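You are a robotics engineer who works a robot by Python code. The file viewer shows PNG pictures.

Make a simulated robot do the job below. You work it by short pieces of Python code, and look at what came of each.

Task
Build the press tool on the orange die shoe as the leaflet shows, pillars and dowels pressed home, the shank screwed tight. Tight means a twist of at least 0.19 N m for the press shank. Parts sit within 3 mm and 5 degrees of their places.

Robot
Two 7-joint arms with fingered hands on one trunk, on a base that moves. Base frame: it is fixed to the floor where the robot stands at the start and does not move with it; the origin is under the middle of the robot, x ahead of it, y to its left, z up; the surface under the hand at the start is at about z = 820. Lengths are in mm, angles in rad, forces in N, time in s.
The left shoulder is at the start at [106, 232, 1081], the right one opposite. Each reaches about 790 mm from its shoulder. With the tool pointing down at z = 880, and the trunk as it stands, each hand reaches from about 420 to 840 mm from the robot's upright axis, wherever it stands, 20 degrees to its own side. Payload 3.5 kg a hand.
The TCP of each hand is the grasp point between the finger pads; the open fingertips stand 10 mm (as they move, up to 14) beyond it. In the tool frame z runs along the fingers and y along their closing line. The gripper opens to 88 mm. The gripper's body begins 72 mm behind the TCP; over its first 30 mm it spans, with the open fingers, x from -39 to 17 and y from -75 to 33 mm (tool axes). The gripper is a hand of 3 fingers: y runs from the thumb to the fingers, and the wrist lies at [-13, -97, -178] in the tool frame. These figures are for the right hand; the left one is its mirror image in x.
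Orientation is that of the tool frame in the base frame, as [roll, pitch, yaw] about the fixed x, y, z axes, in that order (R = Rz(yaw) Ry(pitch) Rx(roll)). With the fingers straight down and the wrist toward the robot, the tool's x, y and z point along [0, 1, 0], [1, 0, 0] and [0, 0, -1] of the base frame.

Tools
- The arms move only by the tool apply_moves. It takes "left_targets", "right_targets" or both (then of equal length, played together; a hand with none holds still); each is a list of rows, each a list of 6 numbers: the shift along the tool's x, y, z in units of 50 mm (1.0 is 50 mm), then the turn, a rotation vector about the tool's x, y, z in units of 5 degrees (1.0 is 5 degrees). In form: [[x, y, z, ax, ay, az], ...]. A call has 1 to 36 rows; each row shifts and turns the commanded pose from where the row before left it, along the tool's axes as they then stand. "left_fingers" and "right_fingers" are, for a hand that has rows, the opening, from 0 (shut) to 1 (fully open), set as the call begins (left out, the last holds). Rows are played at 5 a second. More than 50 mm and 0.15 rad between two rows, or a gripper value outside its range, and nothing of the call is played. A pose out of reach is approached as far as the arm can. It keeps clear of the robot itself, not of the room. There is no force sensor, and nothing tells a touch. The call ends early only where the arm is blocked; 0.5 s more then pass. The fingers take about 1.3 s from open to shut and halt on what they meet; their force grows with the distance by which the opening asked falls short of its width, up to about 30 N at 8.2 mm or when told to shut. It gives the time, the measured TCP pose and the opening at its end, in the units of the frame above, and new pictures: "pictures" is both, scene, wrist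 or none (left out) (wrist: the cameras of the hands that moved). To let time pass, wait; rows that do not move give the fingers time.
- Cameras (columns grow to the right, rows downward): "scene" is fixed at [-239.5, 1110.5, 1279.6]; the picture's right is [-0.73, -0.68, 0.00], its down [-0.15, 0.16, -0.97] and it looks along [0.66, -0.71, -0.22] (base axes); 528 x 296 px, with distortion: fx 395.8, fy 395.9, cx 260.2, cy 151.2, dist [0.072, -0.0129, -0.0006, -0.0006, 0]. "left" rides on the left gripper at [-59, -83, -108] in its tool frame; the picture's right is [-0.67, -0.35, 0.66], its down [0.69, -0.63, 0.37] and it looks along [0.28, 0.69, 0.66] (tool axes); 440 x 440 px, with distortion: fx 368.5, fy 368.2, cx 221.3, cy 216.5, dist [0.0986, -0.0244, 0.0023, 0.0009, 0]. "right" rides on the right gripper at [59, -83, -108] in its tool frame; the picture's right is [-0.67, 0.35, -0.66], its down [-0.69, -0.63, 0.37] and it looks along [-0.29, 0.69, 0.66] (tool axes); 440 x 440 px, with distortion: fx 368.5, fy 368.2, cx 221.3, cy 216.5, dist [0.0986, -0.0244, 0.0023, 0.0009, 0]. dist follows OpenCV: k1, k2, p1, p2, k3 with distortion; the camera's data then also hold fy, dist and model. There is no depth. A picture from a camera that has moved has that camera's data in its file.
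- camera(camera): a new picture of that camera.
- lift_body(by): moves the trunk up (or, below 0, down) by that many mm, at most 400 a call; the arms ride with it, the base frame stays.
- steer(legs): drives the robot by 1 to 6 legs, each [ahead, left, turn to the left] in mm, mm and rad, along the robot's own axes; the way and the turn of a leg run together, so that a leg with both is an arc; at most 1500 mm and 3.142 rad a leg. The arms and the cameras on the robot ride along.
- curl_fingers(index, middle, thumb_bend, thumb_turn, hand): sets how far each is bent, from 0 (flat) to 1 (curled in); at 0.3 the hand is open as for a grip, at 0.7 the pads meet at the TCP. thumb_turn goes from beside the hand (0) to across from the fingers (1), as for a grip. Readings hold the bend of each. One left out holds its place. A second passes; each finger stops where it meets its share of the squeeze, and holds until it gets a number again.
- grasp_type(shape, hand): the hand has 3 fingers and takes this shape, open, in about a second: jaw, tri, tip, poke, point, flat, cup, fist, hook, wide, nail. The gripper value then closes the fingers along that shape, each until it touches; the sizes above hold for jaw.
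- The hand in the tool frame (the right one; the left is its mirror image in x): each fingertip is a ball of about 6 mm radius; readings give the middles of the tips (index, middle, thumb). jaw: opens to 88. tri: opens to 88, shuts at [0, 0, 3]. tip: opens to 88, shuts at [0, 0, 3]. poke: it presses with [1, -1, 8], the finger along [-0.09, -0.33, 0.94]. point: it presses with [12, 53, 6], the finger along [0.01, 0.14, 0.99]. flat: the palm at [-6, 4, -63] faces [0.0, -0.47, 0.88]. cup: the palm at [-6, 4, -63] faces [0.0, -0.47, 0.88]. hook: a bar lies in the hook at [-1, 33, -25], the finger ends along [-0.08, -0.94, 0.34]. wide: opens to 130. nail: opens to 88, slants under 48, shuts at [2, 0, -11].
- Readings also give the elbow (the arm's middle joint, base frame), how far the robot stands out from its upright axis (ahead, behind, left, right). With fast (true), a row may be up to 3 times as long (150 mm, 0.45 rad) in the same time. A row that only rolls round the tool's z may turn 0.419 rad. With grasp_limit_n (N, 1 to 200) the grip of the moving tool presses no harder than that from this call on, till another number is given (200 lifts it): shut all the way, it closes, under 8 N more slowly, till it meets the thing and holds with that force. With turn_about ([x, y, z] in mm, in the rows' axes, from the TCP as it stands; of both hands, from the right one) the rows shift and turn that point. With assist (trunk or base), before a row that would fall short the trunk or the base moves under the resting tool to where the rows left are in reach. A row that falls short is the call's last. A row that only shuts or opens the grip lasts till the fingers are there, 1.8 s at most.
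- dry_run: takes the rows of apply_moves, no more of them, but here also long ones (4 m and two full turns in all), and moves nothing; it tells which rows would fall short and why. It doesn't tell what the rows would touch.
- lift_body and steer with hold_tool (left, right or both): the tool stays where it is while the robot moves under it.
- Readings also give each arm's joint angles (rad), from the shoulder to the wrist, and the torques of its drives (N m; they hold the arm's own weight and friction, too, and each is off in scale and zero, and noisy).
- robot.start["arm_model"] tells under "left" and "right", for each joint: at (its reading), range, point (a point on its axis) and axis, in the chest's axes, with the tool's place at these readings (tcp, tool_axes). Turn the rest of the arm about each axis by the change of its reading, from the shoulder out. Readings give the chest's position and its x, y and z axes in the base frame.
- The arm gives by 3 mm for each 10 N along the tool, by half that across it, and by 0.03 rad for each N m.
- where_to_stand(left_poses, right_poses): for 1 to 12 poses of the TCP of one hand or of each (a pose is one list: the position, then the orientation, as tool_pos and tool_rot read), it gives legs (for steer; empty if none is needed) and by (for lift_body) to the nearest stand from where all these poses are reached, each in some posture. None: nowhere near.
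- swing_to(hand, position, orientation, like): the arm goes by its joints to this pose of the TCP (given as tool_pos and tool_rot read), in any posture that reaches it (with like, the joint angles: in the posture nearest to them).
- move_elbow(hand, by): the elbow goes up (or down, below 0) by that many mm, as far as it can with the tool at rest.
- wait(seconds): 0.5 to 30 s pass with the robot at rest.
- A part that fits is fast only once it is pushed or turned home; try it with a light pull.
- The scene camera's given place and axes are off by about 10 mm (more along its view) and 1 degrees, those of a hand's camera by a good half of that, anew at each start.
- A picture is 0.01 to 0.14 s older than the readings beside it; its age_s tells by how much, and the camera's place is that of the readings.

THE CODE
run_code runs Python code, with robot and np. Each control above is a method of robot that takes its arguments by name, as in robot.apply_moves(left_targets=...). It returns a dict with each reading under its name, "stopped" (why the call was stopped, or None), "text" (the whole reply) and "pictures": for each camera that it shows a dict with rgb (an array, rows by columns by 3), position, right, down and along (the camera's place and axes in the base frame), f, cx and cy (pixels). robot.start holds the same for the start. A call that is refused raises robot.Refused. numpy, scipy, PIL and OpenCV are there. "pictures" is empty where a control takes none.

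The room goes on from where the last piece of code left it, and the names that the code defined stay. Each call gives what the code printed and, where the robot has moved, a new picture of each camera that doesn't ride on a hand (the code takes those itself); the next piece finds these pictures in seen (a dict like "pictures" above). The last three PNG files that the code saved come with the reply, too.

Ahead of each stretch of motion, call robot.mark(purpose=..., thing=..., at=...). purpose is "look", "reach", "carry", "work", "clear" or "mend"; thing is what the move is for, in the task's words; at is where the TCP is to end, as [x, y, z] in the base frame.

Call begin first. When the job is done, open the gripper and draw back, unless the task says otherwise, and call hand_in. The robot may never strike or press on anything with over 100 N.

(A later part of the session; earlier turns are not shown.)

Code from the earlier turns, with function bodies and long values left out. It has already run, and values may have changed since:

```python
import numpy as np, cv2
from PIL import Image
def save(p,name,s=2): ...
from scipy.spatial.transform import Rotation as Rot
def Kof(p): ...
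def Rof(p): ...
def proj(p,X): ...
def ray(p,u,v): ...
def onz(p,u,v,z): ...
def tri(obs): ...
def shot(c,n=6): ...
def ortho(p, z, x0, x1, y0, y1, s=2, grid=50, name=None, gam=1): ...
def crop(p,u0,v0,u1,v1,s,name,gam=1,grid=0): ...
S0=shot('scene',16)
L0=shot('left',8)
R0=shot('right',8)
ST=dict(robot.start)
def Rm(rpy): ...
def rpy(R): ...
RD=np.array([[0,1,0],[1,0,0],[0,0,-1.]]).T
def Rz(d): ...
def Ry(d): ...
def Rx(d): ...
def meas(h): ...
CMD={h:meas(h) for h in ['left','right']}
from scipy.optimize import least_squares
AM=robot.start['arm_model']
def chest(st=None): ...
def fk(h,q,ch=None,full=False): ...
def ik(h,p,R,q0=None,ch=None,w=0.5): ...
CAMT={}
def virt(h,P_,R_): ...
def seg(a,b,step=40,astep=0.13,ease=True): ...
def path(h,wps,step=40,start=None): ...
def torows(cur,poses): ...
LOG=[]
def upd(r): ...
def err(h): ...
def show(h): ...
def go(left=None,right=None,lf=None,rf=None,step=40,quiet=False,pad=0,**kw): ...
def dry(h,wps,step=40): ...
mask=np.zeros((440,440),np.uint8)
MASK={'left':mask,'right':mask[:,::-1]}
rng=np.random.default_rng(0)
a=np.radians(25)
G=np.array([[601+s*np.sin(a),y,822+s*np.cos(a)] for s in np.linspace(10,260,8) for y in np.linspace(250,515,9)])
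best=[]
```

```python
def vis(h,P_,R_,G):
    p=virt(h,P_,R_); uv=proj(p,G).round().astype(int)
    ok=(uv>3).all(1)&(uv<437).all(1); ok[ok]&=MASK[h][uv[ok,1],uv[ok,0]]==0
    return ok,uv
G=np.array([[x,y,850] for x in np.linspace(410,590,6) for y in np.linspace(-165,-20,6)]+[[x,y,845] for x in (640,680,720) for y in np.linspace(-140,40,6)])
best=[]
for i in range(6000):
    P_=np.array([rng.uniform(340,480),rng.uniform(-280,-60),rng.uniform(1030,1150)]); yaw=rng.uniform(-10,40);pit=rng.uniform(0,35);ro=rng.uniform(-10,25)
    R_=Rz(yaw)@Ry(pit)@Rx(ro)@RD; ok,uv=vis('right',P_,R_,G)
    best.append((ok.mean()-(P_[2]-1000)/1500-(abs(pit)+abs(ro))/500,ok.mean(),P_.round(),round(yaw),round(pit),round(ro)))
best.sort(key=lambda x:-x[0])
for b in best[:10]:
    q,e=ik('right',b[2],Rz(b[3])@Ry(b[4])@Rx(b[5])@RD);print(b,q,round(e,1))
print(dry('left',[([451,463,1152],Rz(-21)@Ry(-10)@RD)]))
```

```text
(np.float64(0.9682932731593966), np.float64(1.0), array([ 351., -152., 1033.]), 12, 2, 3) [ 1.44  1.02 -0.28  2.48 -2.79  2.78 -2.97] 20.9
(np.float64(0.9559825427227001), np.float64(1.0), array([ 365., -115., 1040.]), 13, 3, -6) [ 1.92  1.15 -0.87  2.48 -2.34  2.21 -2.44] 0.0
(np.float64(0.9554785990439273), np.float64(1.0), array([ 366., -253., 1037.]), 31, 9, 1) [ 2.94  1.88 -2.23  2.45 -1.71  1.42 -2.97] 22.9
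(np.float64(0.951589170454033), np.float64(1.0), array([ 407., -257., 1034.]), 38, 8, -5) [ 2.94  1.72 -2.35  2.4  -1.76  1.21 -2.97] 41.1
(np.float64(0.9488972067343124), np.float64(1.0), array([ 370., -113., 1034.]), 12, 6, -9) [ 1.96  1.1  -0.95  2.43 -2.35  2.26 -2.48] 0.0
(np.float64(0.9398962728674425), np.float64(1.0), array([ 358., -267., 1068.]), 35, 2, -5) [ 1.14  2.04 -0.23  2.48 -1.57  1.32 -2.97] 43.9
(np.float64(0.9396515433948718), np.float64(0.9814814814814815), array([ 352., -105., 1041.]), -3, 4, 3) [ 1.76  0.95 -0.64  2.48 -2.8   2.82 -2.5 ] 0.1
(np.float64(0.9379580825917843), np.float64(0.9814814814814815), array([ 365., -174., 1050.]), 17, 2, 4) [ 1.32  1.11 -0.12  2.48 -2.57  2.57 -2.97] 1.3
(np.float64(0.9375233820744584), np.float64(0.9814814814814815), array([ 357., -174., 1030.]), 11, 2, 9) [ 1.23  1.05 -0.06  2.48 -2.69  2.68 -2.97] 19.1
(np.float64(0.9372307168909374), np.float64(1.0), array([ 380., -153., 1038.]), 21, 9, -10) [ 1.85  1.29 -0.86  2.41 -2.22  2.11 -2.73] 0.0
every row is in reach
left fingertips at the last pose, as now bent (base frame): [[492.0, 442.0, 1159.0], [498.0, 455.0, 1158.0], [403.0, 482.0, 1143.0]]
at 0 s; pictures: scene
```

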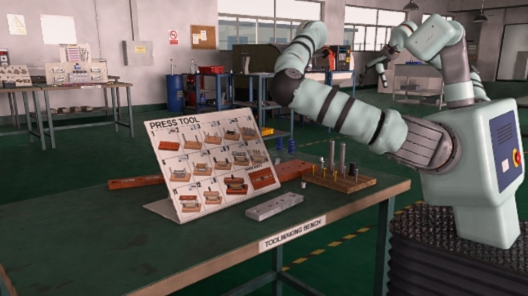

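```python
RA=Rz(12)@Ry(6)@Rx(-7)@RD
print(dry('right',[([385,-130,1045],RA)]))
robot.mark(purpose='look',thing='leaflet and the rack with the pillars',at=[385,-130,1045])
r=go(left=[([451,463,1152],Rz(-21)@Ry(-10)@RD)],right=[([385,-130,1045],RA)])
print(r['text'])
L1=shot('left',8);R1=shot('right',8)
save(L1,'a.png',2.5);save(R1,'b.png',2.5)
```

```text
every row is in reach
right fingertips at the last pose, as now bent (base frame): [[431.0, -115.0, 1037.0], [435.0, -128.0, 1038.0], [335.0, -140.0, 1049.0]]
left t 3.5 pos [ 447.4  465.4 1152.4] err [-3.6  2.4  0.4] deg [-0.12  0.17  0.1 ] w 87.6 q [ 1.29  2.21 -0.74  1.66  2.73 -1.32  0.01]
right t 3.5 pos [ 384.6 -130.7 1045.5] err [-0.4 -0.7  0.5] deg [-0.22 -0.22 -0.16] w 87.6 q [ 1.93  1.21 -0.91  2.4  -2.29  2.18 -2.53]
["left joints allow a turn about the tool's z of: [0.349, -2.269]", "right joints allow a turn about the tool's z of: [5.934, -0.524]"]
t: 3.5
left_tool_pos: [447.4, 465.4, 1152.4]
left_tool_rot: [2.969, 0.003, 1.206]
left_gripper_width: 87.6
left_shape: jaw
left_bend: [0.3, 0.3, 0.3, 0.97]
left_fingertips: [[-5.0, 49.0, 1.5], [9.2, 49.7, 3.1], [0.1, -50.0, 1.5]]
left_joint angles: [1.288, 2.208, -0.742, 1.656, 2.733, -1.325, 0.007]
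left_joint torques: [2.15, 5.56, 4.82, -2.16, 0.12, 0.45, -0.08]
left_elbow: [63.0, 500.8, 1205.9]
right_tool_pos: [384.6, -130.7, 1045.5]
right_tool_rot: [-3.039, 0.126, 1.79]
right_gripper_width: 87.6
right_shape: jaw
right_bend: [0.3, 0.3, 0.3, 0.97]
right_fingertips: [[5.5, 49.0, 1.8], [-9.7, 50.2, 3.0], [0.4, -50.4, 0.2]]
right_joint angles: [1.929, 1.208, -0.911, 2.402, -2.292, 2.182, -2.527]
right_joint torques: [11.67, 2.13, 4.29, -2.89, -0.22, -0.2, 0.03]
right_elbow: [319.4, -419.6, 1179.5]
left joints allow a turn about the tool's z of: [0.349, -2.269]
right joints allow a turn about the tool's z of: [5.934, -0.524]
trunk travel left (down, up): [-150.0, 305.0]
robot x, y, heading: [4.9, 0.4, -0.001]
stands out: [510.0, 234.0, 586.0, 486.0]
chest position: [45.6, 1.6, 1067.9]
chest axes: [[0.9699, -0.0002, -0.2436], [0.0, 1.0, -0.0009], [0.2436, 0.0008, 0.9699]]
at 3 s; pictures: scene, a.png, b.png
```

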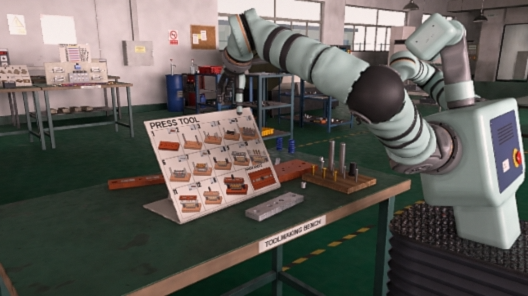

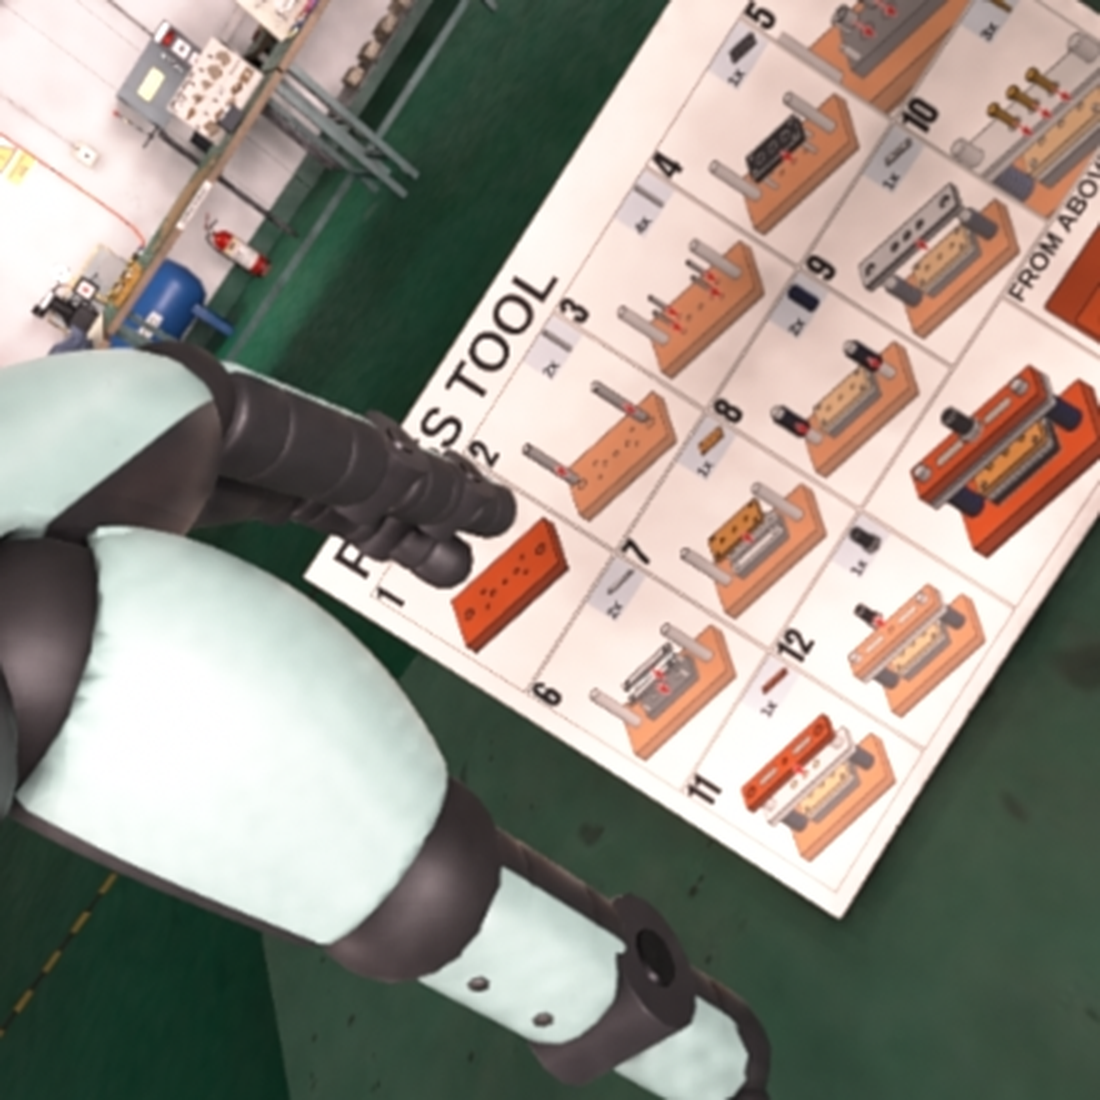

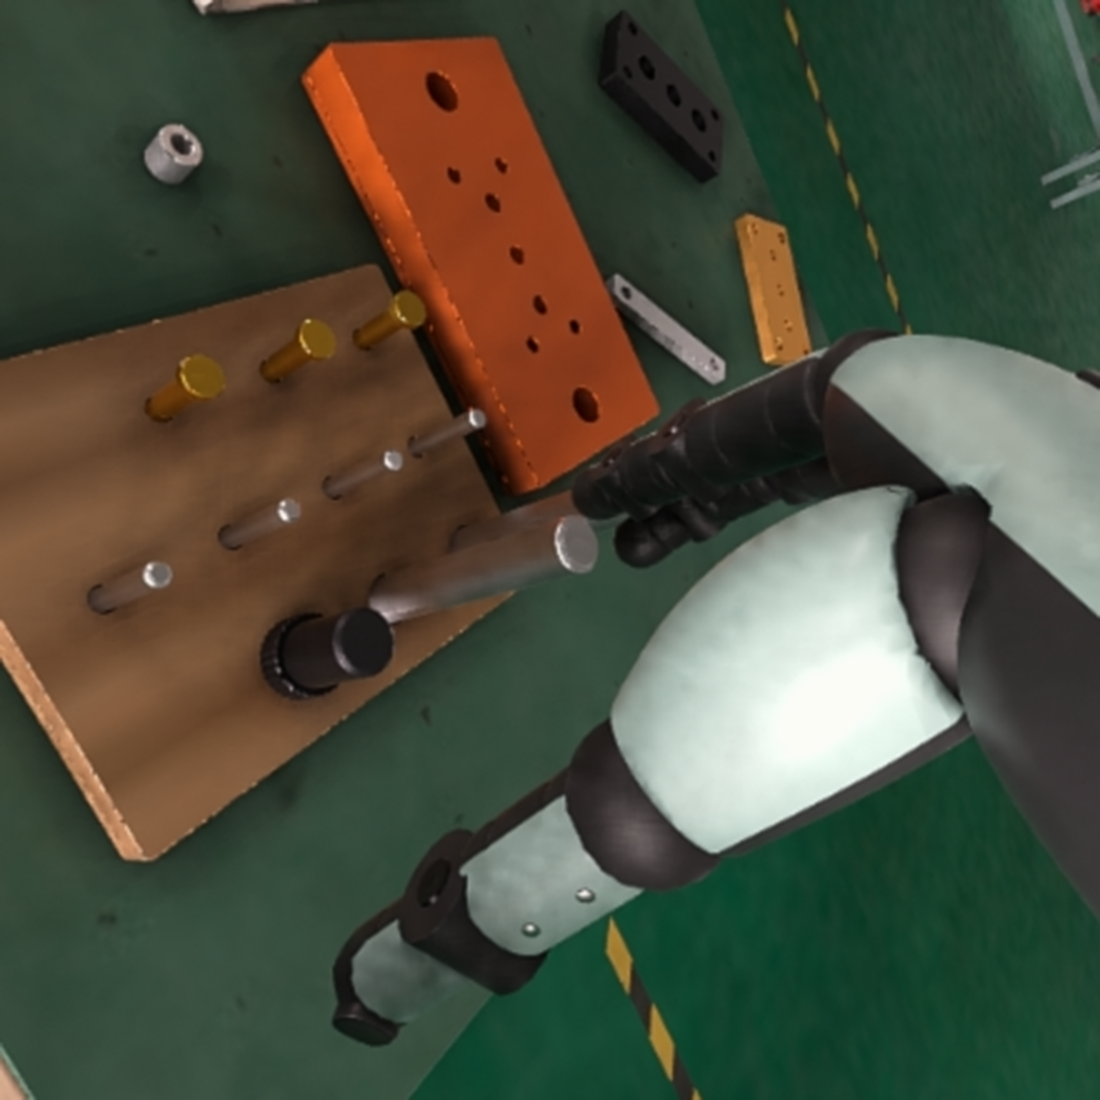

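```python
for h,p in [('left',L1),('right',R1)]:
    P_,R_=meas(h); CAMT[h]=(R_.T@(p['position']-P_), Rof(p)@R_); print(CAMT[h][0]); print(np.round(CAMT[h][1],4).tolist())
BL=onz(L1,336,367,821); BR=onz(L0,433.5,323.5,821); print(BL,BR)
ex=(BR-BL)/np.linalg.norm(BR-BL); a=np.radians(25); n=np.cross([0,0,1],ex); ey=np.sin(a)*n+np.cos(a)*np.array([0,0,1])
def planeimg(p,O,ex,ey,w,h,s):
    U,V=np.meshgrid(np.arange(0,w,1/s),np.arange(h,0,-1/s))
    uv=proj(p,O+U.ravel()[:,None]*ex+V.ravel()[:,None]*ey).astype(np.float32)
    return cv2.remap(p['rgb'],uv[:,0].reshape(U.shape),uv[:,1].reshape(U.shape),cv2.INTER_LANCZOS4)
im=planeimg(L1,BL-5*ex-5*ey,ex,ey,430,310,4); Image.fromarray(im).save('a.png')
im=planeimg(L0,BL+220*ex-5*ey,ex,ey,210,310,4); Image.fromarray(im).save('b.png')
ortho(R1,842,370,780,-220,100,3,name='c.png',gam=.8)
```

```text
[ -60.16  -83.84 -108.94]
[[-0.6694, -0.3494, 0.6556], [0.6867, -0.6278, 0.3666], [0.2835, 0.6956, 0.6602]]
[  58.93  -84.27 -108.17]
[[-0.6721, 0.3465, -0.6544], [-0.6835, -0.6302, 0.3683], [-0.2848, 0.6948, 0.6604]]
[604.08 512.46 821.  ] [600.69  94.48 821.  ]
at 3 s; pictures: a.png, b.png, c.png
```

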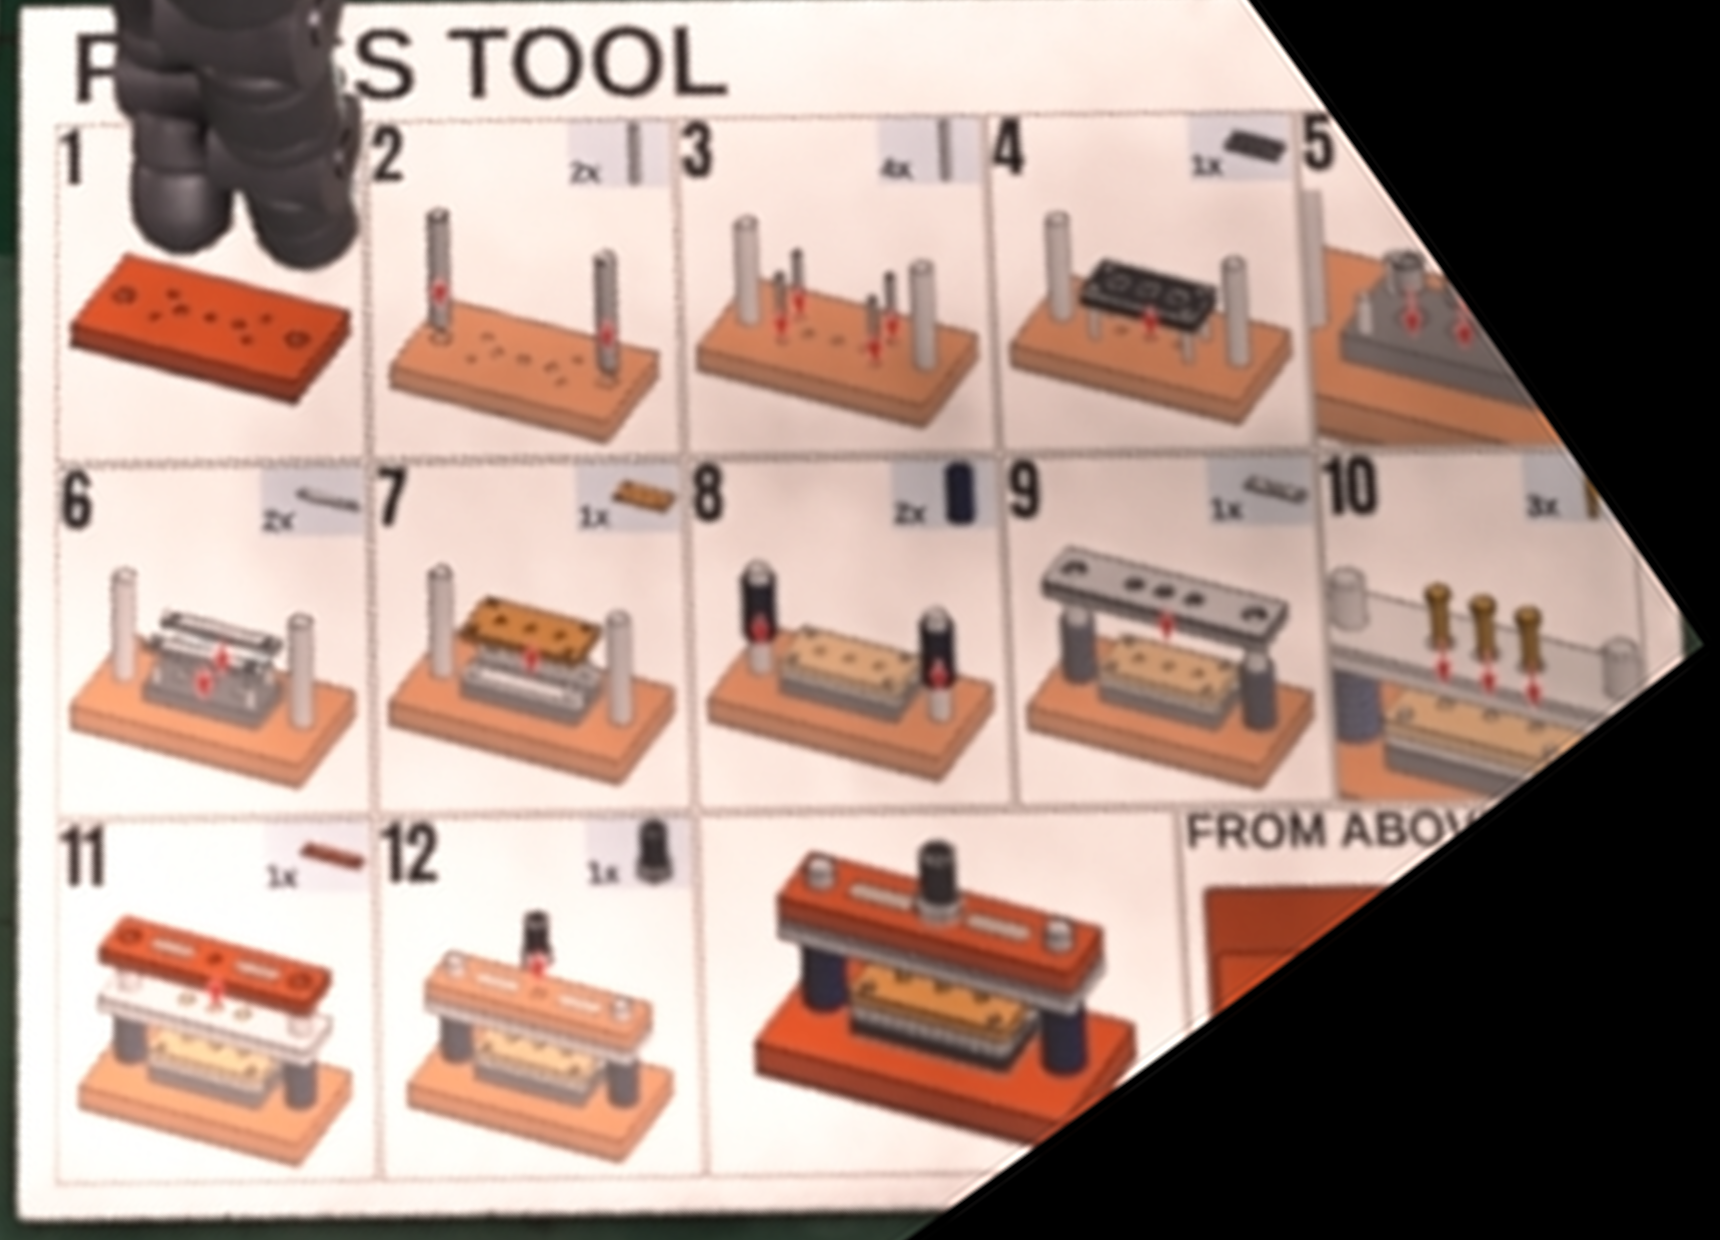

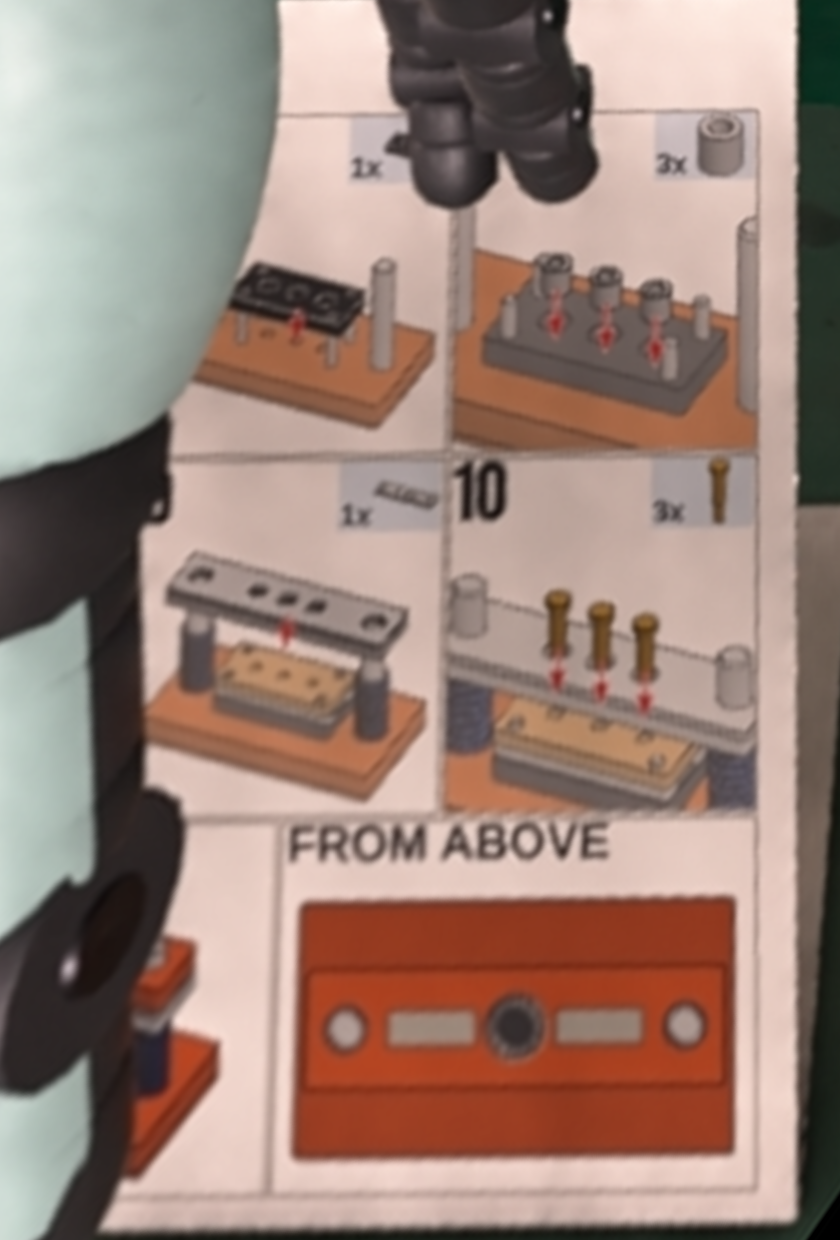

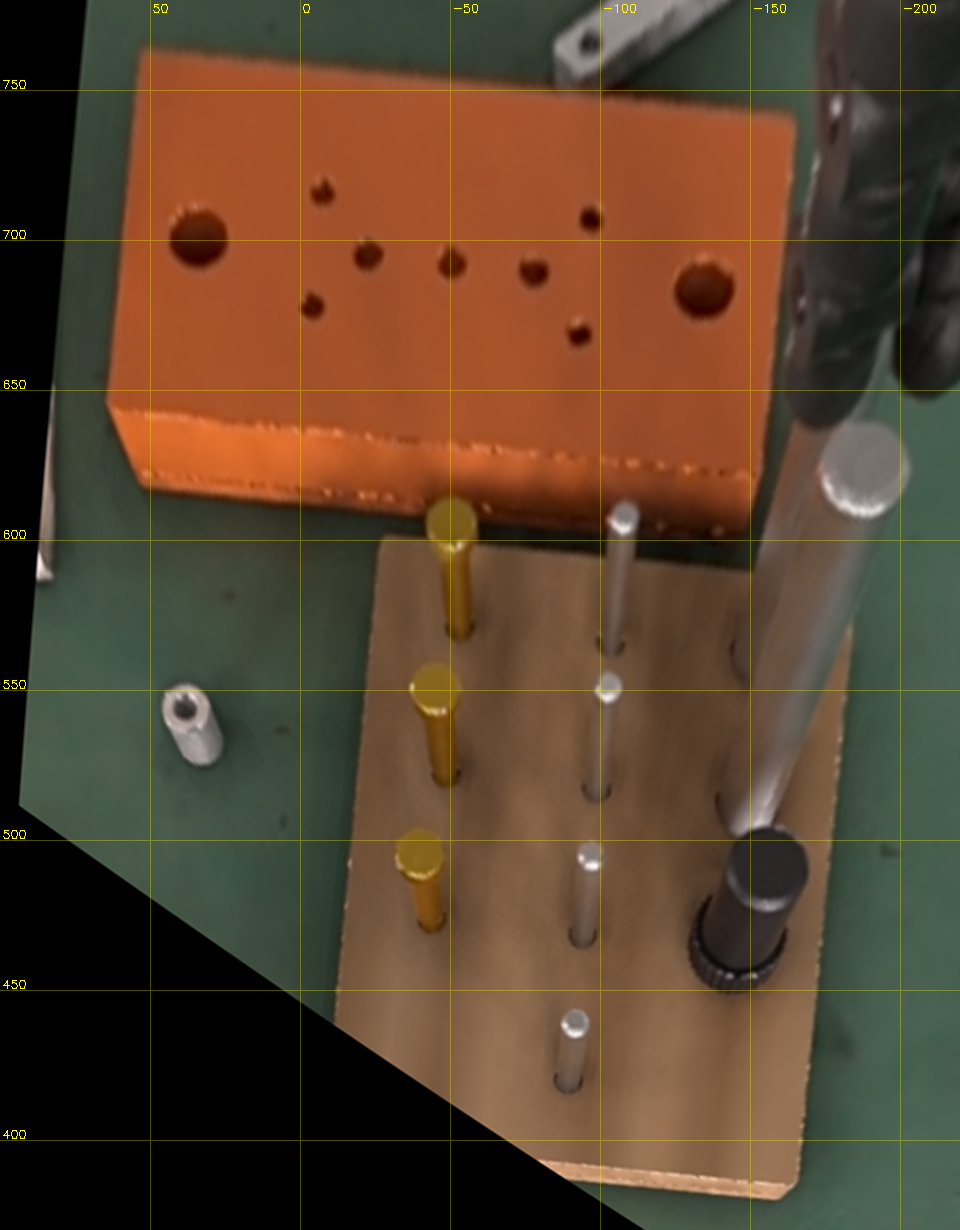

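```python
for i in range(2):
    r=robot.camera(camera='right'); print([ (k,r[k]) for k in r if k in('t','right_tool_pos','right_tool_rot','left_tool_pos','chest position')], r['pictures']['right']['position'])
print(r['text'])
crop(R1,0,90,250,300,6,'a.png',gam=.8,grid=10)
crop(R1,110,0,330,210,6,'b.png',gam=.8,grid=10)
```

```text
[] [ 297.7  -75.2 1153.4]
[] [ 297.7  -75.2 1153.4]
taken
at 3 s; pictures: a.png, b.png
```

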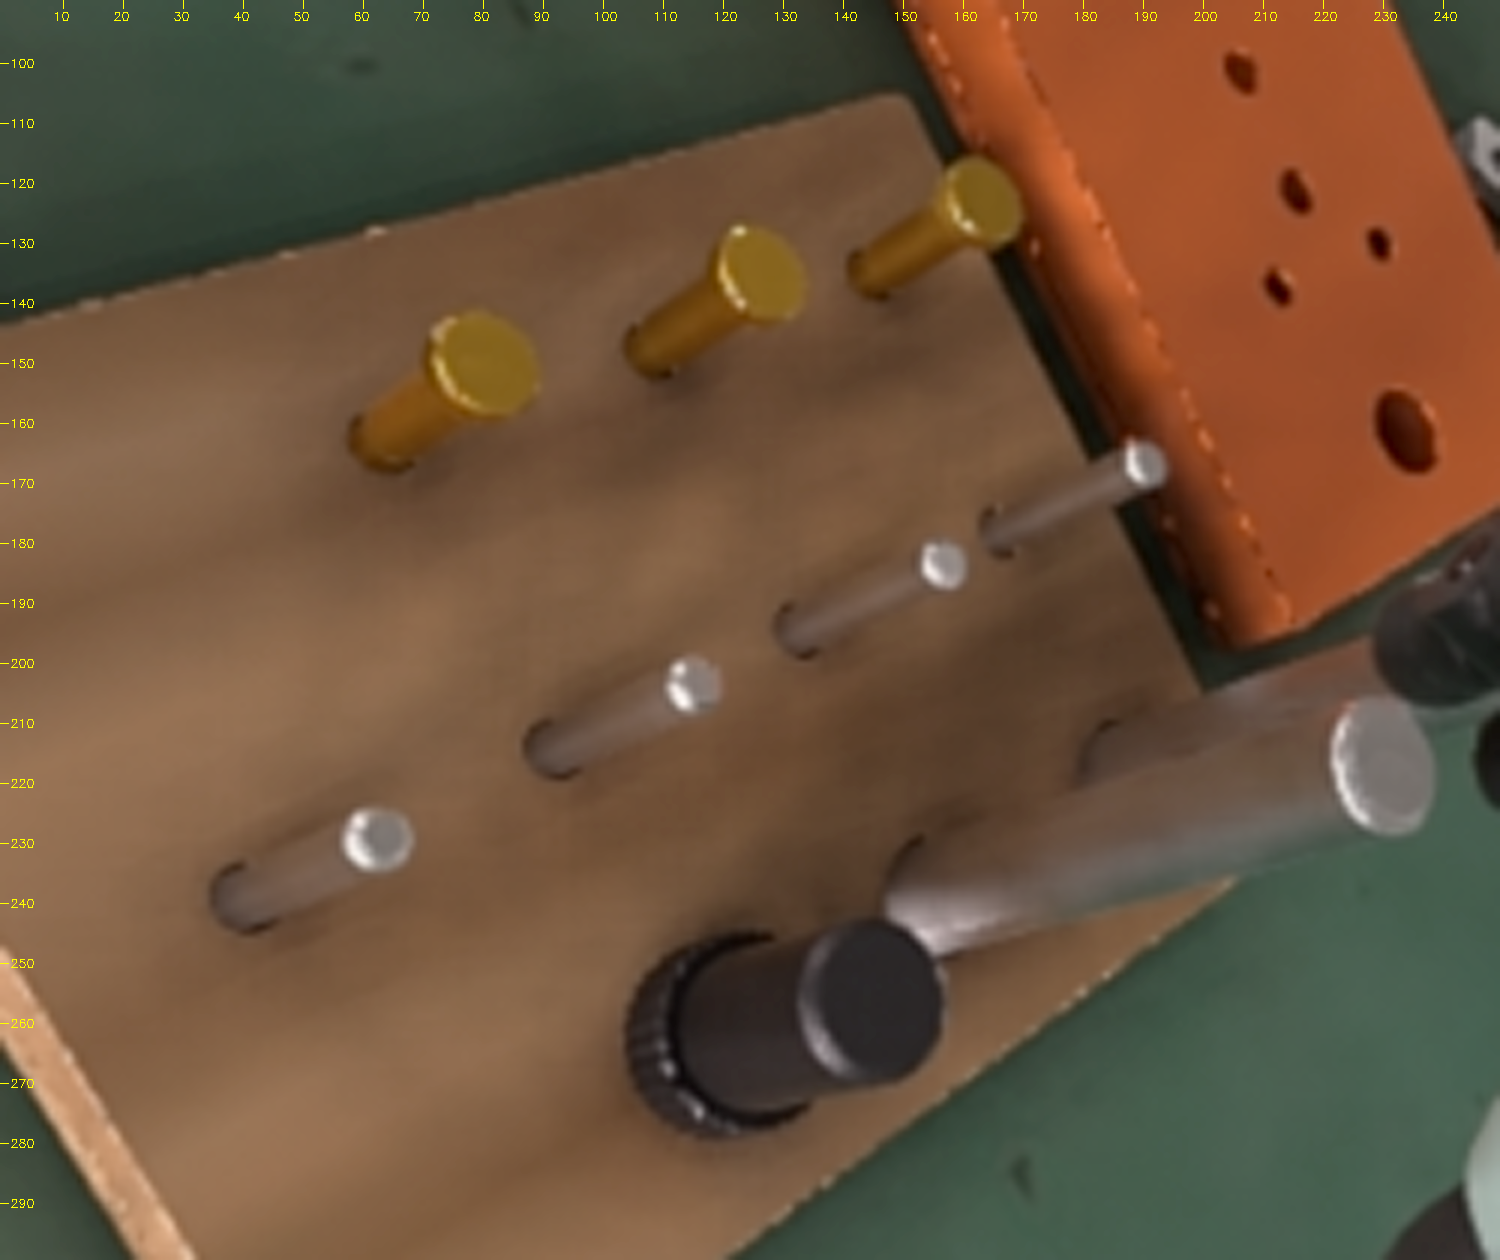

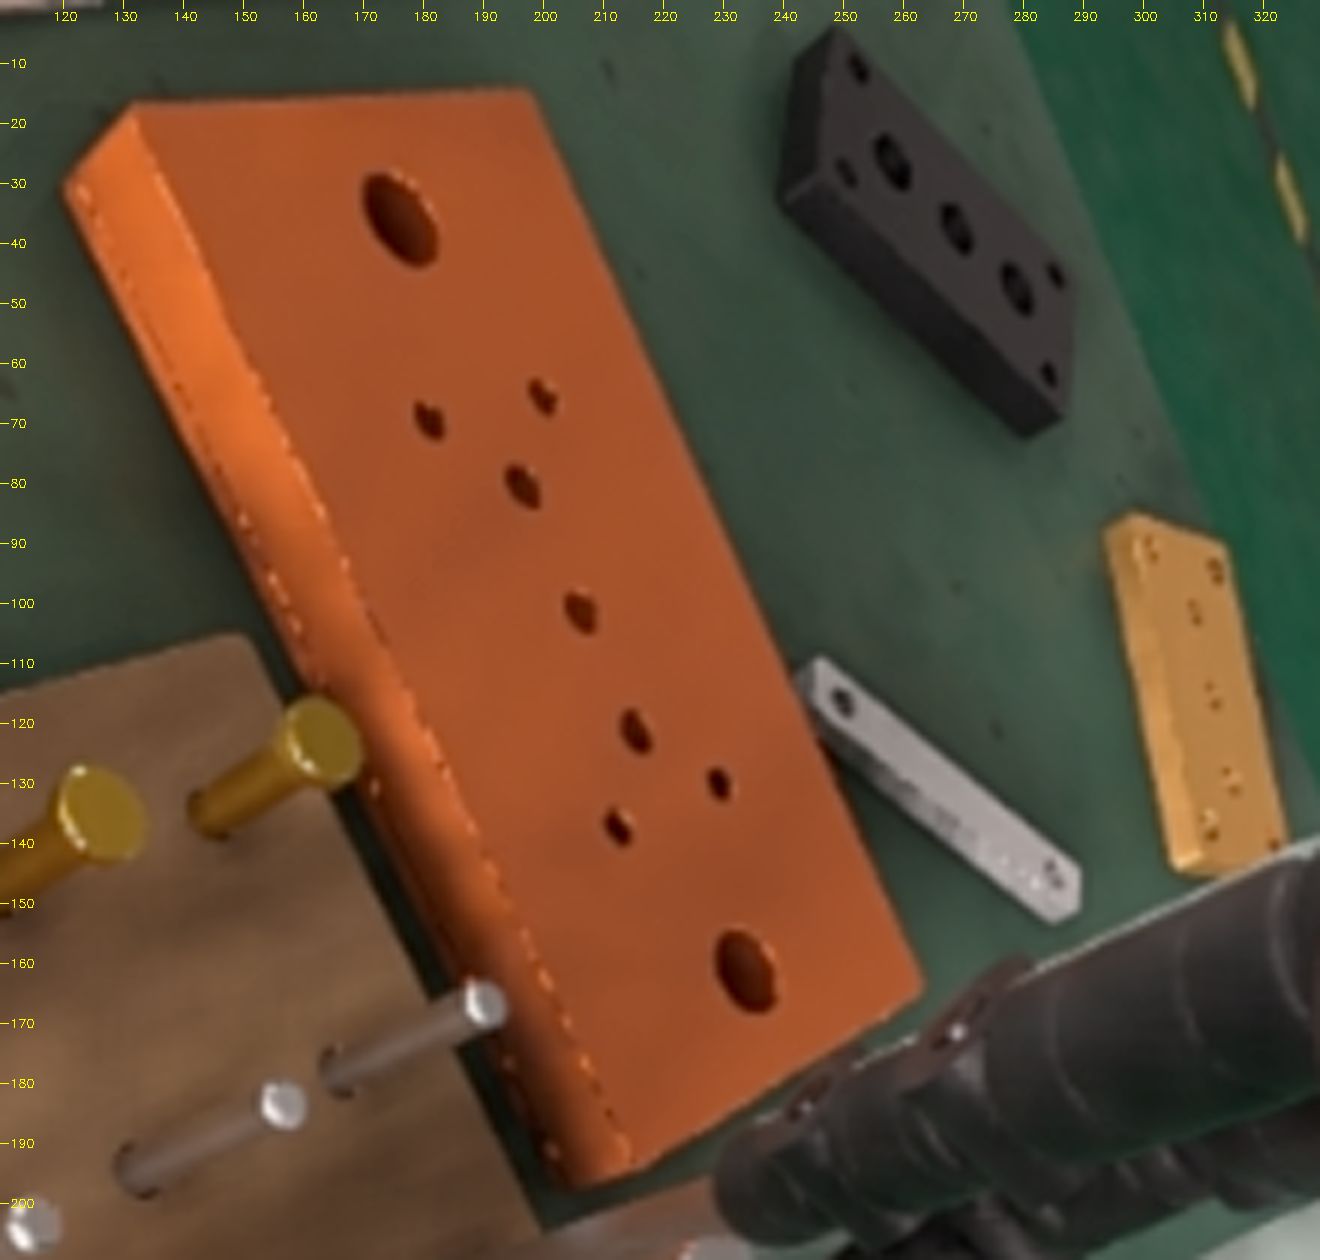

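```python
def vert(p,base_uv,top_uv,zb):
    B=onz(p,*base_uv,zb); d=ray(p,*top_uv); c=p['position']
    t=np.dot((B-c)[:2],d[:2])/np.dot(d[:2],d[:2]); T=c+t*d
    return B,T
for nm,b,t in [('pil',(156.8,238.5),(230,216.7)),('d1',(40.3,238.8),(62.5,228.7)),('d2',(91.6,213.8),(115,203)),('d3',(132.6,194.2),(156.5,183.2)),('d4',(166,177.8),(190,166.3)),('p1',(63.8,162.4),(80.2,149.5)),('p3',(144.8,134.8),(163.3,122.6))]:
    print(nm,*vert(R1,b,t,842))
RP=Rz(15)@RD
print(dry('right',[([564,-154,995],RP),([564,-154,935],RP),([564,-154,990],RP),([700,34,990],RP),([700,34,935],RP)],step=49))
```

```text
pil [ 513.33 -149.15  842.  ] [ 513.28 -149.3   947.64]
d1 [420.01 -88.84 842.  ] [420.   -88.96 884.41]
d2 [468.72 -93.31 842.  ] [468.7  -93.48 883.52]
d3 [517.43 -98.24 842.  ] [517.4  -98.54 883.15]
d4 [ 566.19 -102.86  842.  ] [ 566.19 -102.87  883.3 ]
p1 [474.66 -43.33 842.  ] [474.59 -42.96 875.01]
p3 [571.96 -52.66 842.  ] [571.96 -52.62 875.75]
every row is in reach
right fingertips at the last pose, as now bent (base frame): [[745.0, 51.0, 933.0], [750.0, 38.0, 932.0], [651.0, 21.0, 934.0]]
at 3 s; pictures: scene
```

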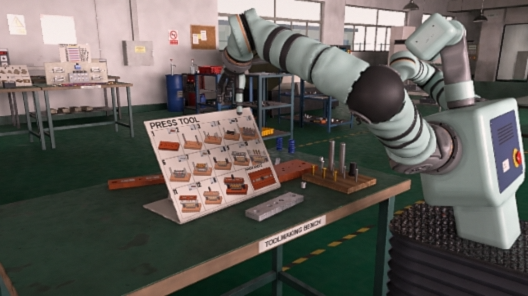

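```python
robot.mark(purpose='reach',thing='first pillar',at=[562,-154,932])
r=go(right=[([560,-154,985],RP)],rf=0.42,pictures='wrist')
p=r['pictures']['right']; P_,R_=meas('right'); print(R_.T@(p['position']-P_),np.round(Rof(p)@R_,4).tolist(),p['position'])
R2=shot('right',8); print(R2['position'], ST['right_fingertips'])
crop(R2,0,0,440,440,3,'a.png',gam=.8,grid=20)
```

```text
right t 5.2 pos [ 559.9 -153.2  984. ] err [-0.1  0.8 -1. ] deg [-0.45  0.33  0.14] w 33.6 q [ 1.6   1.19 -0.97  1.96 -2.38  1.63 -2.73]
["right joints allow a turn about the tool's z of: [6.109, -0.349]"]
[  57.56  -83.91 -108.81] [[-0.6699, 0.3479, -0.6559], [-0.6857, -0.6287, 0.3668], [-0.2848, 0.6955, 0.6597]] [ 464.5 -118.7 1093.1]
[ 464.5 -118.7 1093.1] [[4.8, 22.2, 2.9], [-8.8, 24.3, 3.4], [0.2, -20.7, 2.4]]
at 5 s; pictures: scene, a.png
```

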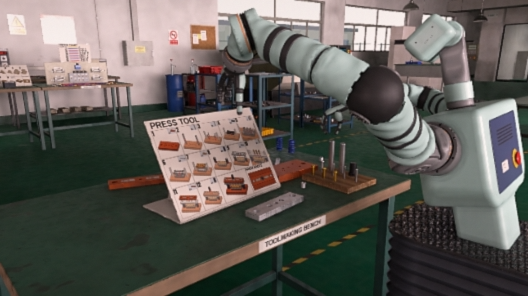

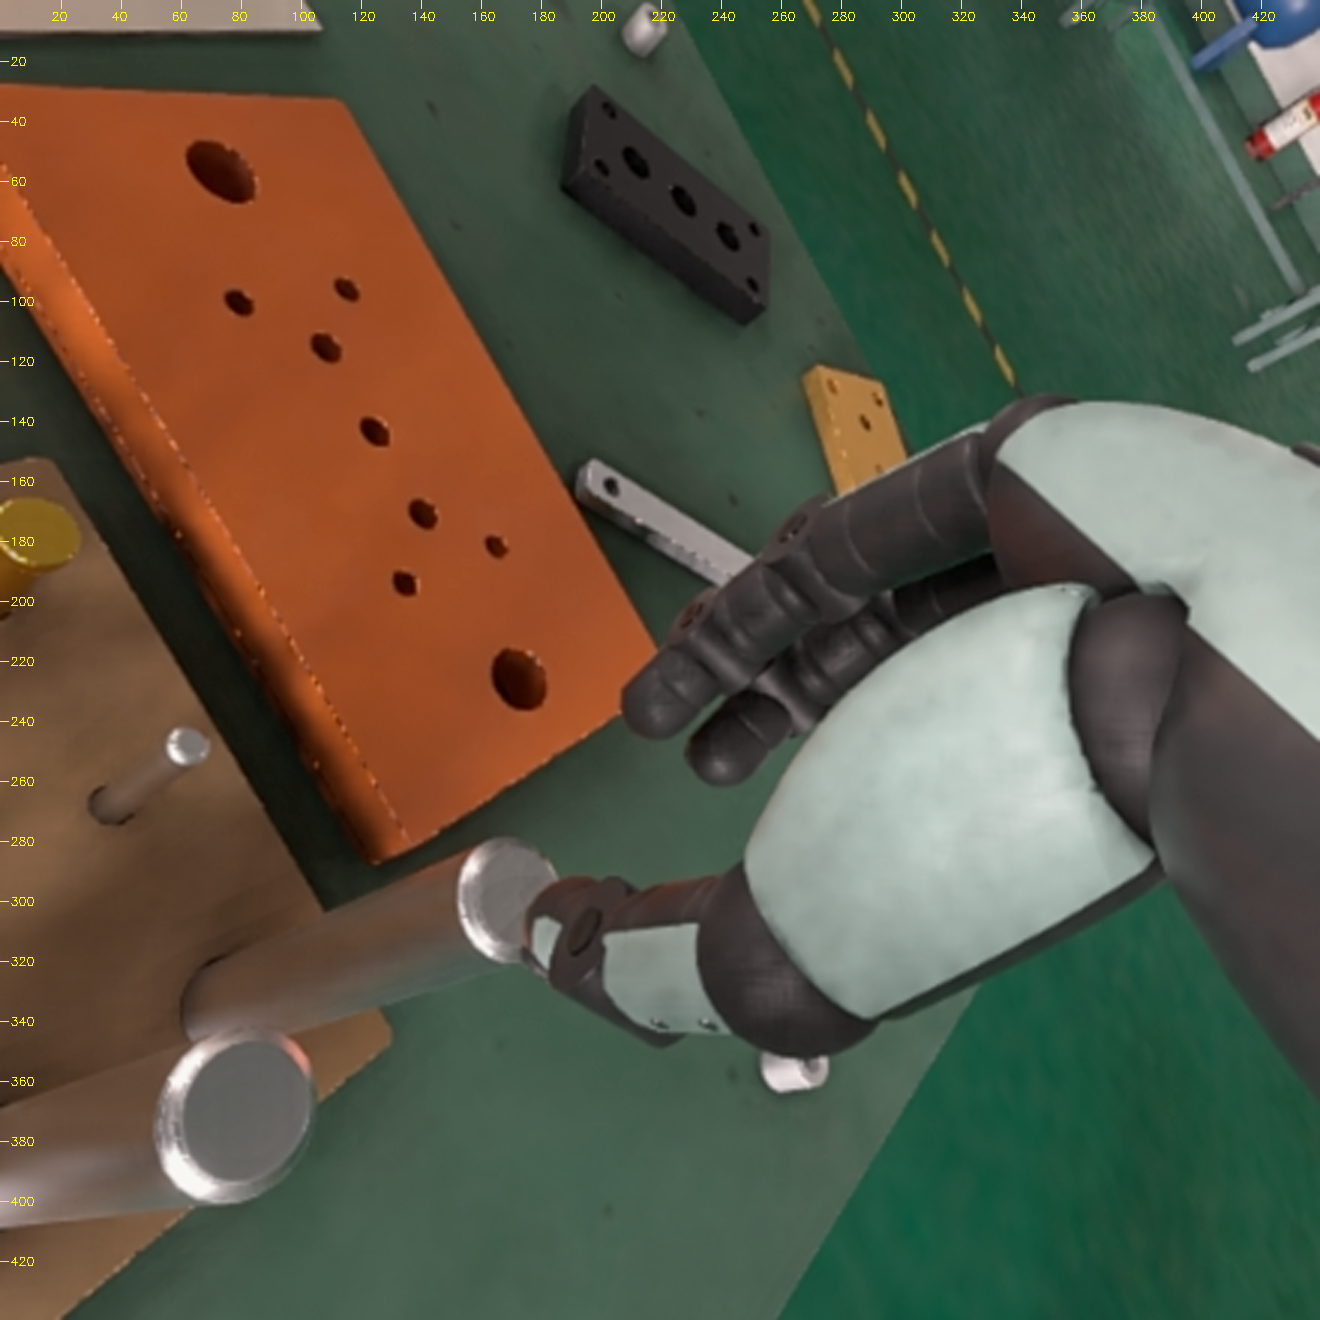

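```python
from scipy.ndimage import map_coordinates, gaussian_filter1d
def samp(p,X,ch=None):
    uv=proj(p,X); im=p['rgb'].astype(float)
    if ch is None: return np.stack([map_coordinates(im[...,c],[uv[:,1],uv[:,0]],order=3,mode='nearest') for c in range(3)],1)
    return map_coordinates(im@np.array(ch,float),[uv[:,1],uv[:,0]],order=3,mode='nearest')
def circ(p,uv,z,r,sign=1,ch=(1,1,1),w=None,arc=(0,360),fixr=False,it=3):
    # sign=1: darker inside; -1: brighter inside; 0: any
    C=onz(p,uv[0],uv[1],z); w=w or max(2.0,0.35*r)
    an=np.radians(np.linspace(arc[0],arc[1],48,endpoint=False)); D=np.stack([np.cos(an),np.sin(an),0*an],1)
    for k in range(it):
        rs=np.linspace(max(r-w,0.3),r+w,41)
        X=(C+D[:,None,:]*rs[None,:,None]).reshape(-1,3)
        if sign==0:
            I=samp(p,X).reshape(48,41,3); g=np.linalg.norm(np.gradient(gaussian_filter1d(I,1,axis=1,mode='nearest'),axis=1),axis=2)
        else:
            I=samp(p,X,ch).reshape(48,41); g=sign*np.gradient(gaussian_filter1d(I,1,axis=1,mode='nearest'),axis=1)
        j=g[:,1:-1].argmax(1)+1; ii=np.arange(48); a,b,c=g[ii,j-1],g[ii,j],g[ii,j+1]
        jj=j+np.clip(0.5*(a-c)/np.where(abs(a-2*b+c)>1e-9,a-2*b+c,1),-1,1)
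        E=C+D*(rs[0]+jj*(rs[1]-rs[0]))[:,None]
        s=least_squares(lambda x:np.linalg.norm(E[:,:2]-x[:2],axis=1)-(r if fixr else x[2]),[C[0],C[1],r],loss='cauchy',f_scale=0.2)
        C=np.array([s.x[0],s.x[1],z]); r=r if fixr else s.x[2]; w=max(w*0.7,1.0)
    return proj(p,C)[0],C,r,np.median(abs(s.fun))
OBS={}  # image name -> {point name: uv}
IMG={'R0':R0,'R1':R1,'R2':R2,'L0':L0,'L1':L1}
HAND={'R0':'right','R1':'right','R2':'right','L0':'left','L1':'left'}
HOL={'PL':(700.5,34,9.5),'PR':(683.6,-134.5,9.5),'DLF':(716,-7.5,4),'DLN':(677.5,-4,4),'DRF':(707,-97,4),'DRN':(668.7,-93,4),'SL':(695,-22.7,4.7),'SM':(692,-50.3,4.7),'SR':(689.3,-78,4.7)}
init={'R1':{k:proj(R1,[v[0],v[1],842])[0] for k,v in HOL.items()},
 'R2':dict(PL=(73.5,56.7),PR=(172.5,226),DLF=(115.3,96),DLN=(79.3,100),DRF=(165,181.3),DRN=(134.5,194),SL=(108,115),SM=(124.5,143),SR=(140.3,170.5)),
 'R0':dict(PR=(22,137.3),DRF=(8.6,104)),'L0':dict(PL=(410,213.5),DLF=(432.5,178.5))}
for im,d in init.items():
    OBS[im]={}
    for k,uv in d.items():
        u,C,r,e=circ(IMG[im],uv,842,HOL[k][2],ch=(1,0,0)); OBS[im][k]=u; print(im,k,u,C,round(r,2),round(e,2))
for k in HOL: print(k,tri([(IMG[i],*OBS[i][k]) for i in OBS if k in OBS[i] and i[0]=='R']))
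```

```text
R1 PL [176.31  36.3 ] [700.51  33.93 842.  ] 9.71 0.13
R1 PR [233.71 161.5 ] [ 683.1  -134.37  842.  ] 9.65 0.17
R1 DLF [199.91  65.67] [715.58  -7.3  842.  ] 3.87 0.12
R1 DLN [181.05  69.65] [677.83  -3.9  842.  ] 3.97 0.07
R1 DRF [229.4  130.17] [706.93 -96.77 842.  ] 3.67 0.12
R1 DRN [212.48 137.81] [668.15 -93.25 842.  ] 3.58 0.12
R1 SL [196.74  80.78] [694.89 -22.72 842.  ] 4.75 0.22
R1 SM [206.3  101.66] [692.   -50.52 842.  ] 4.63 0.21
R1 SR [215.4  121.73] [688.95 -77.91 842.  ] 4.55 0.14
R2 PL [73.59 56.84] [700.65  33.89 842.  ] 9.9 0.12
R2 PR [172.67 226.13] [ 683.75 -134.42  842.  ] 9.9 0.1
R2 DLF [115.15  96.18] [715.56  -7.6  842.  ] 3.97 0.08
R2 DLN [ 79.26 100.57] [677.73  -3.97 842.  ] 3.98 0.05
R2 DRF [164.75 181.83] [706.42 -96.77 842.  ] 3.77 0.1
R2 DRN [134.46 194.14] [668.75 -93.17 842.  ] 3.87 0.09
R2 SL [108.28 115.57] [695.03 -22.68 842.  ] 4.77 0.09
R2 SM [124.53 143.57] [692.07 -50.38 842.  ] 4.75 0.16
R2 SR [140.53 170.92] [689.32 -77.92 842.  ] 4.81 0.09
R0 PR [ 21.7  137.19] [ 684.89 -135.98  842.  ] 9.9 0.11
R0 DRF [  8.59 104.37] [707.78 -98.51 842.  ] 3.86 0.1
L0 PL [409.59 213.9 ] [695.    31.89 842.  ] 9.98 0.12
L0 DLF [432.15 178.5 ] [710.57 -10.39 842.  ] 3.88 0.09
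PL (array([700.88,  34.03, 841.73]), [array([ 0., -0.]), array([-0.,  0.])])
PR (array([ 687.44, -134.94,  838.21]), [array([-0.2,  0. ]), array([0.4, 0.1]), array([-0.2, -0.1])])
DLF (array([716.28,  -7.25, 841.39]), [array([-0. ,  0.1]), array([ 0. , -0.1])])
DLN (array([677.76,  -3.94, 842.02]), [array([-0.,  0.]), array([ 0. , -0.1])])
DRF (array([710.24, -96.95, 838.77]), [array([-0.4,  0.2]), array([0.8, 0.1]), array([-0.4, -0.4])])
DRN (array([669.5 , -93.19, 840.96]), [array([ 0. , -0.1]), array([0. , 0.2])])
SL (array([695.12, -22.66, 841.86]), [array([ 0., -0.]), array([-0.,  0.])])
SM (array([691.87, -50.48, 842.16]), [array([ 0. , -0.1]), array([-0. ,  0.1])])
SR (array([689.89, -77.86, 841.3 ]), [array([ 0. , -0.1]), array([-0. ,  0.1])])
at 5 s; pictures: none, as the robot has not moved
```

```python
MNT={'right':(np.array([58.6,-83.4,-108.3]),None),'left':(np.array([-58.6,-83.4,-108.3]),None)}
Rr=np.array([[-0.671,0.347,-0.655],[-0.6850,-0.6290,0.3672],[-0.285,0.695,0.660]]);u,s,vt=np.linalg.svd(Rr);Rr=u@vt
Rl=np.diag([-1,1,1])@Rr@np.diag([-1,1,1])
MNT={'right':(MNT['right'][0],Rr),'left':(MNT['left'][0],Rl)}
def toolof(h,p):
    t,Rc=MNT[h]; R_=Rof(p).T@Rc; return p['position']-R_@t,R_
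P_,R_=toolof('right',R2); print(P_, np.degrees(Rot.from_matrix(R_@RP.T).as_rotvec()))
tips=np.array(ST['right_fingertips']); print(proj(R2,P_+tips@R_.T))
a=crop(R2,160,190,290,350,7,None,gam=.7,grid=10)
def drawball(a,p,X,r,u0,v0,s,col=(0,255,0)):
    uv=proj(p,X)[0]; d=np.linalg.norm(X-p['position']); cv2.circle(a,(int((uv[0]-u0+.5)*s),int((uv[1]-v0+.5)*s)),int(r/d*p['f']*s),col,1)
for t in tips: drawball(a,R2,P_+R_@t,6,160,190,7)
Image.fromarray(a).save('a.png')
def ring(C,r,n=48,R=np.eye(3)):
    an=np.linspace(0,2*np.pi,n+1); return np.array(C)+np.stack([r*np.cos(an),r*np.sin(an),0*an],1)@R.T
def poly(a,p,X,u0,v0,s,col=(0,255,0)):
    uv=(proj(p,X)-[u0,v0]+.5)*s-.5; cv2.polylines(a,[np.round(uv*16).astype(np.int32)],False,col,1,cv2.LINE_AA,4)
lst=[('R1','T1',(230,216.7),945,8.6,0),('R2','T1',(78.5,371),945,8.6,0),('R2','T2',(169,300),945,8.6,0),('R1','D4',(190,166.3),882,3.3,-1),('R2','D4',(62,248),882,3.3,-1),('R1','D1',(62.5,228.7),882,3.3,-1),('R1','D2',(115,203),882,3.3,-1),('R1','D3',(156.5,183.2),882,3.3,-1)]
for im,k,uv,z,r,sg in lst:
    u,C,r,e=circ(IMG[im],uv,z,r,sign=sg,w=1.2); print(im,k,u,C,r,e); OBS[im][k]=u
ortho(R0,835,760,1050,-240,110,2.5,name='b.png',gam=.6)
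ortho(R2,835,760,1050,-240,110,2.5,name='c.png',gam=.6)
```

```text
[ 559.75 -154.34  984.58] [-0.5   0.31  0.19]
[[221.06 242.03]
 [242.04 259.19]
 [188.93 331.67]]
R1 T1 [230.24 217.1 ] [ 516.06 -150.66  945.  ] 10.243253514877058 0.1779835624955064
R2 T1 [ 78.66 371.92] [ 516.65 -151.    945.  ] 9.253064680213331 0.1431675750066148
R2 T2 [170.38 299.33] [ 566.76 -155.64  945.  ] 10.060677299376596 0.09619231058658517
R1 D4 [190.52 166.77] [ 567.8 -103.7  882. ] 4.249735286898864 0.12991021896441923
R2 D4 [ 62.12 248.33] [ 570.18 -104.51  882.  ] 3.7259653489774696 0.0761198285000162
R1 D1 [ 62.77 229.34] [420.98 -89.58 882.  ] 3.971384519456141 0.086523758899407
R1 D2 [115.42 203.7 ] [469.63 -94.25 882.  ] 4.001803795046636 0.15052596935366735
R1 D3 [156.89 183.58] [518.5  -99.12 882.  ] 3.8762650061854758 0.11432085431577699
at 5 s; pictures: a.png, b.png, c.png
```

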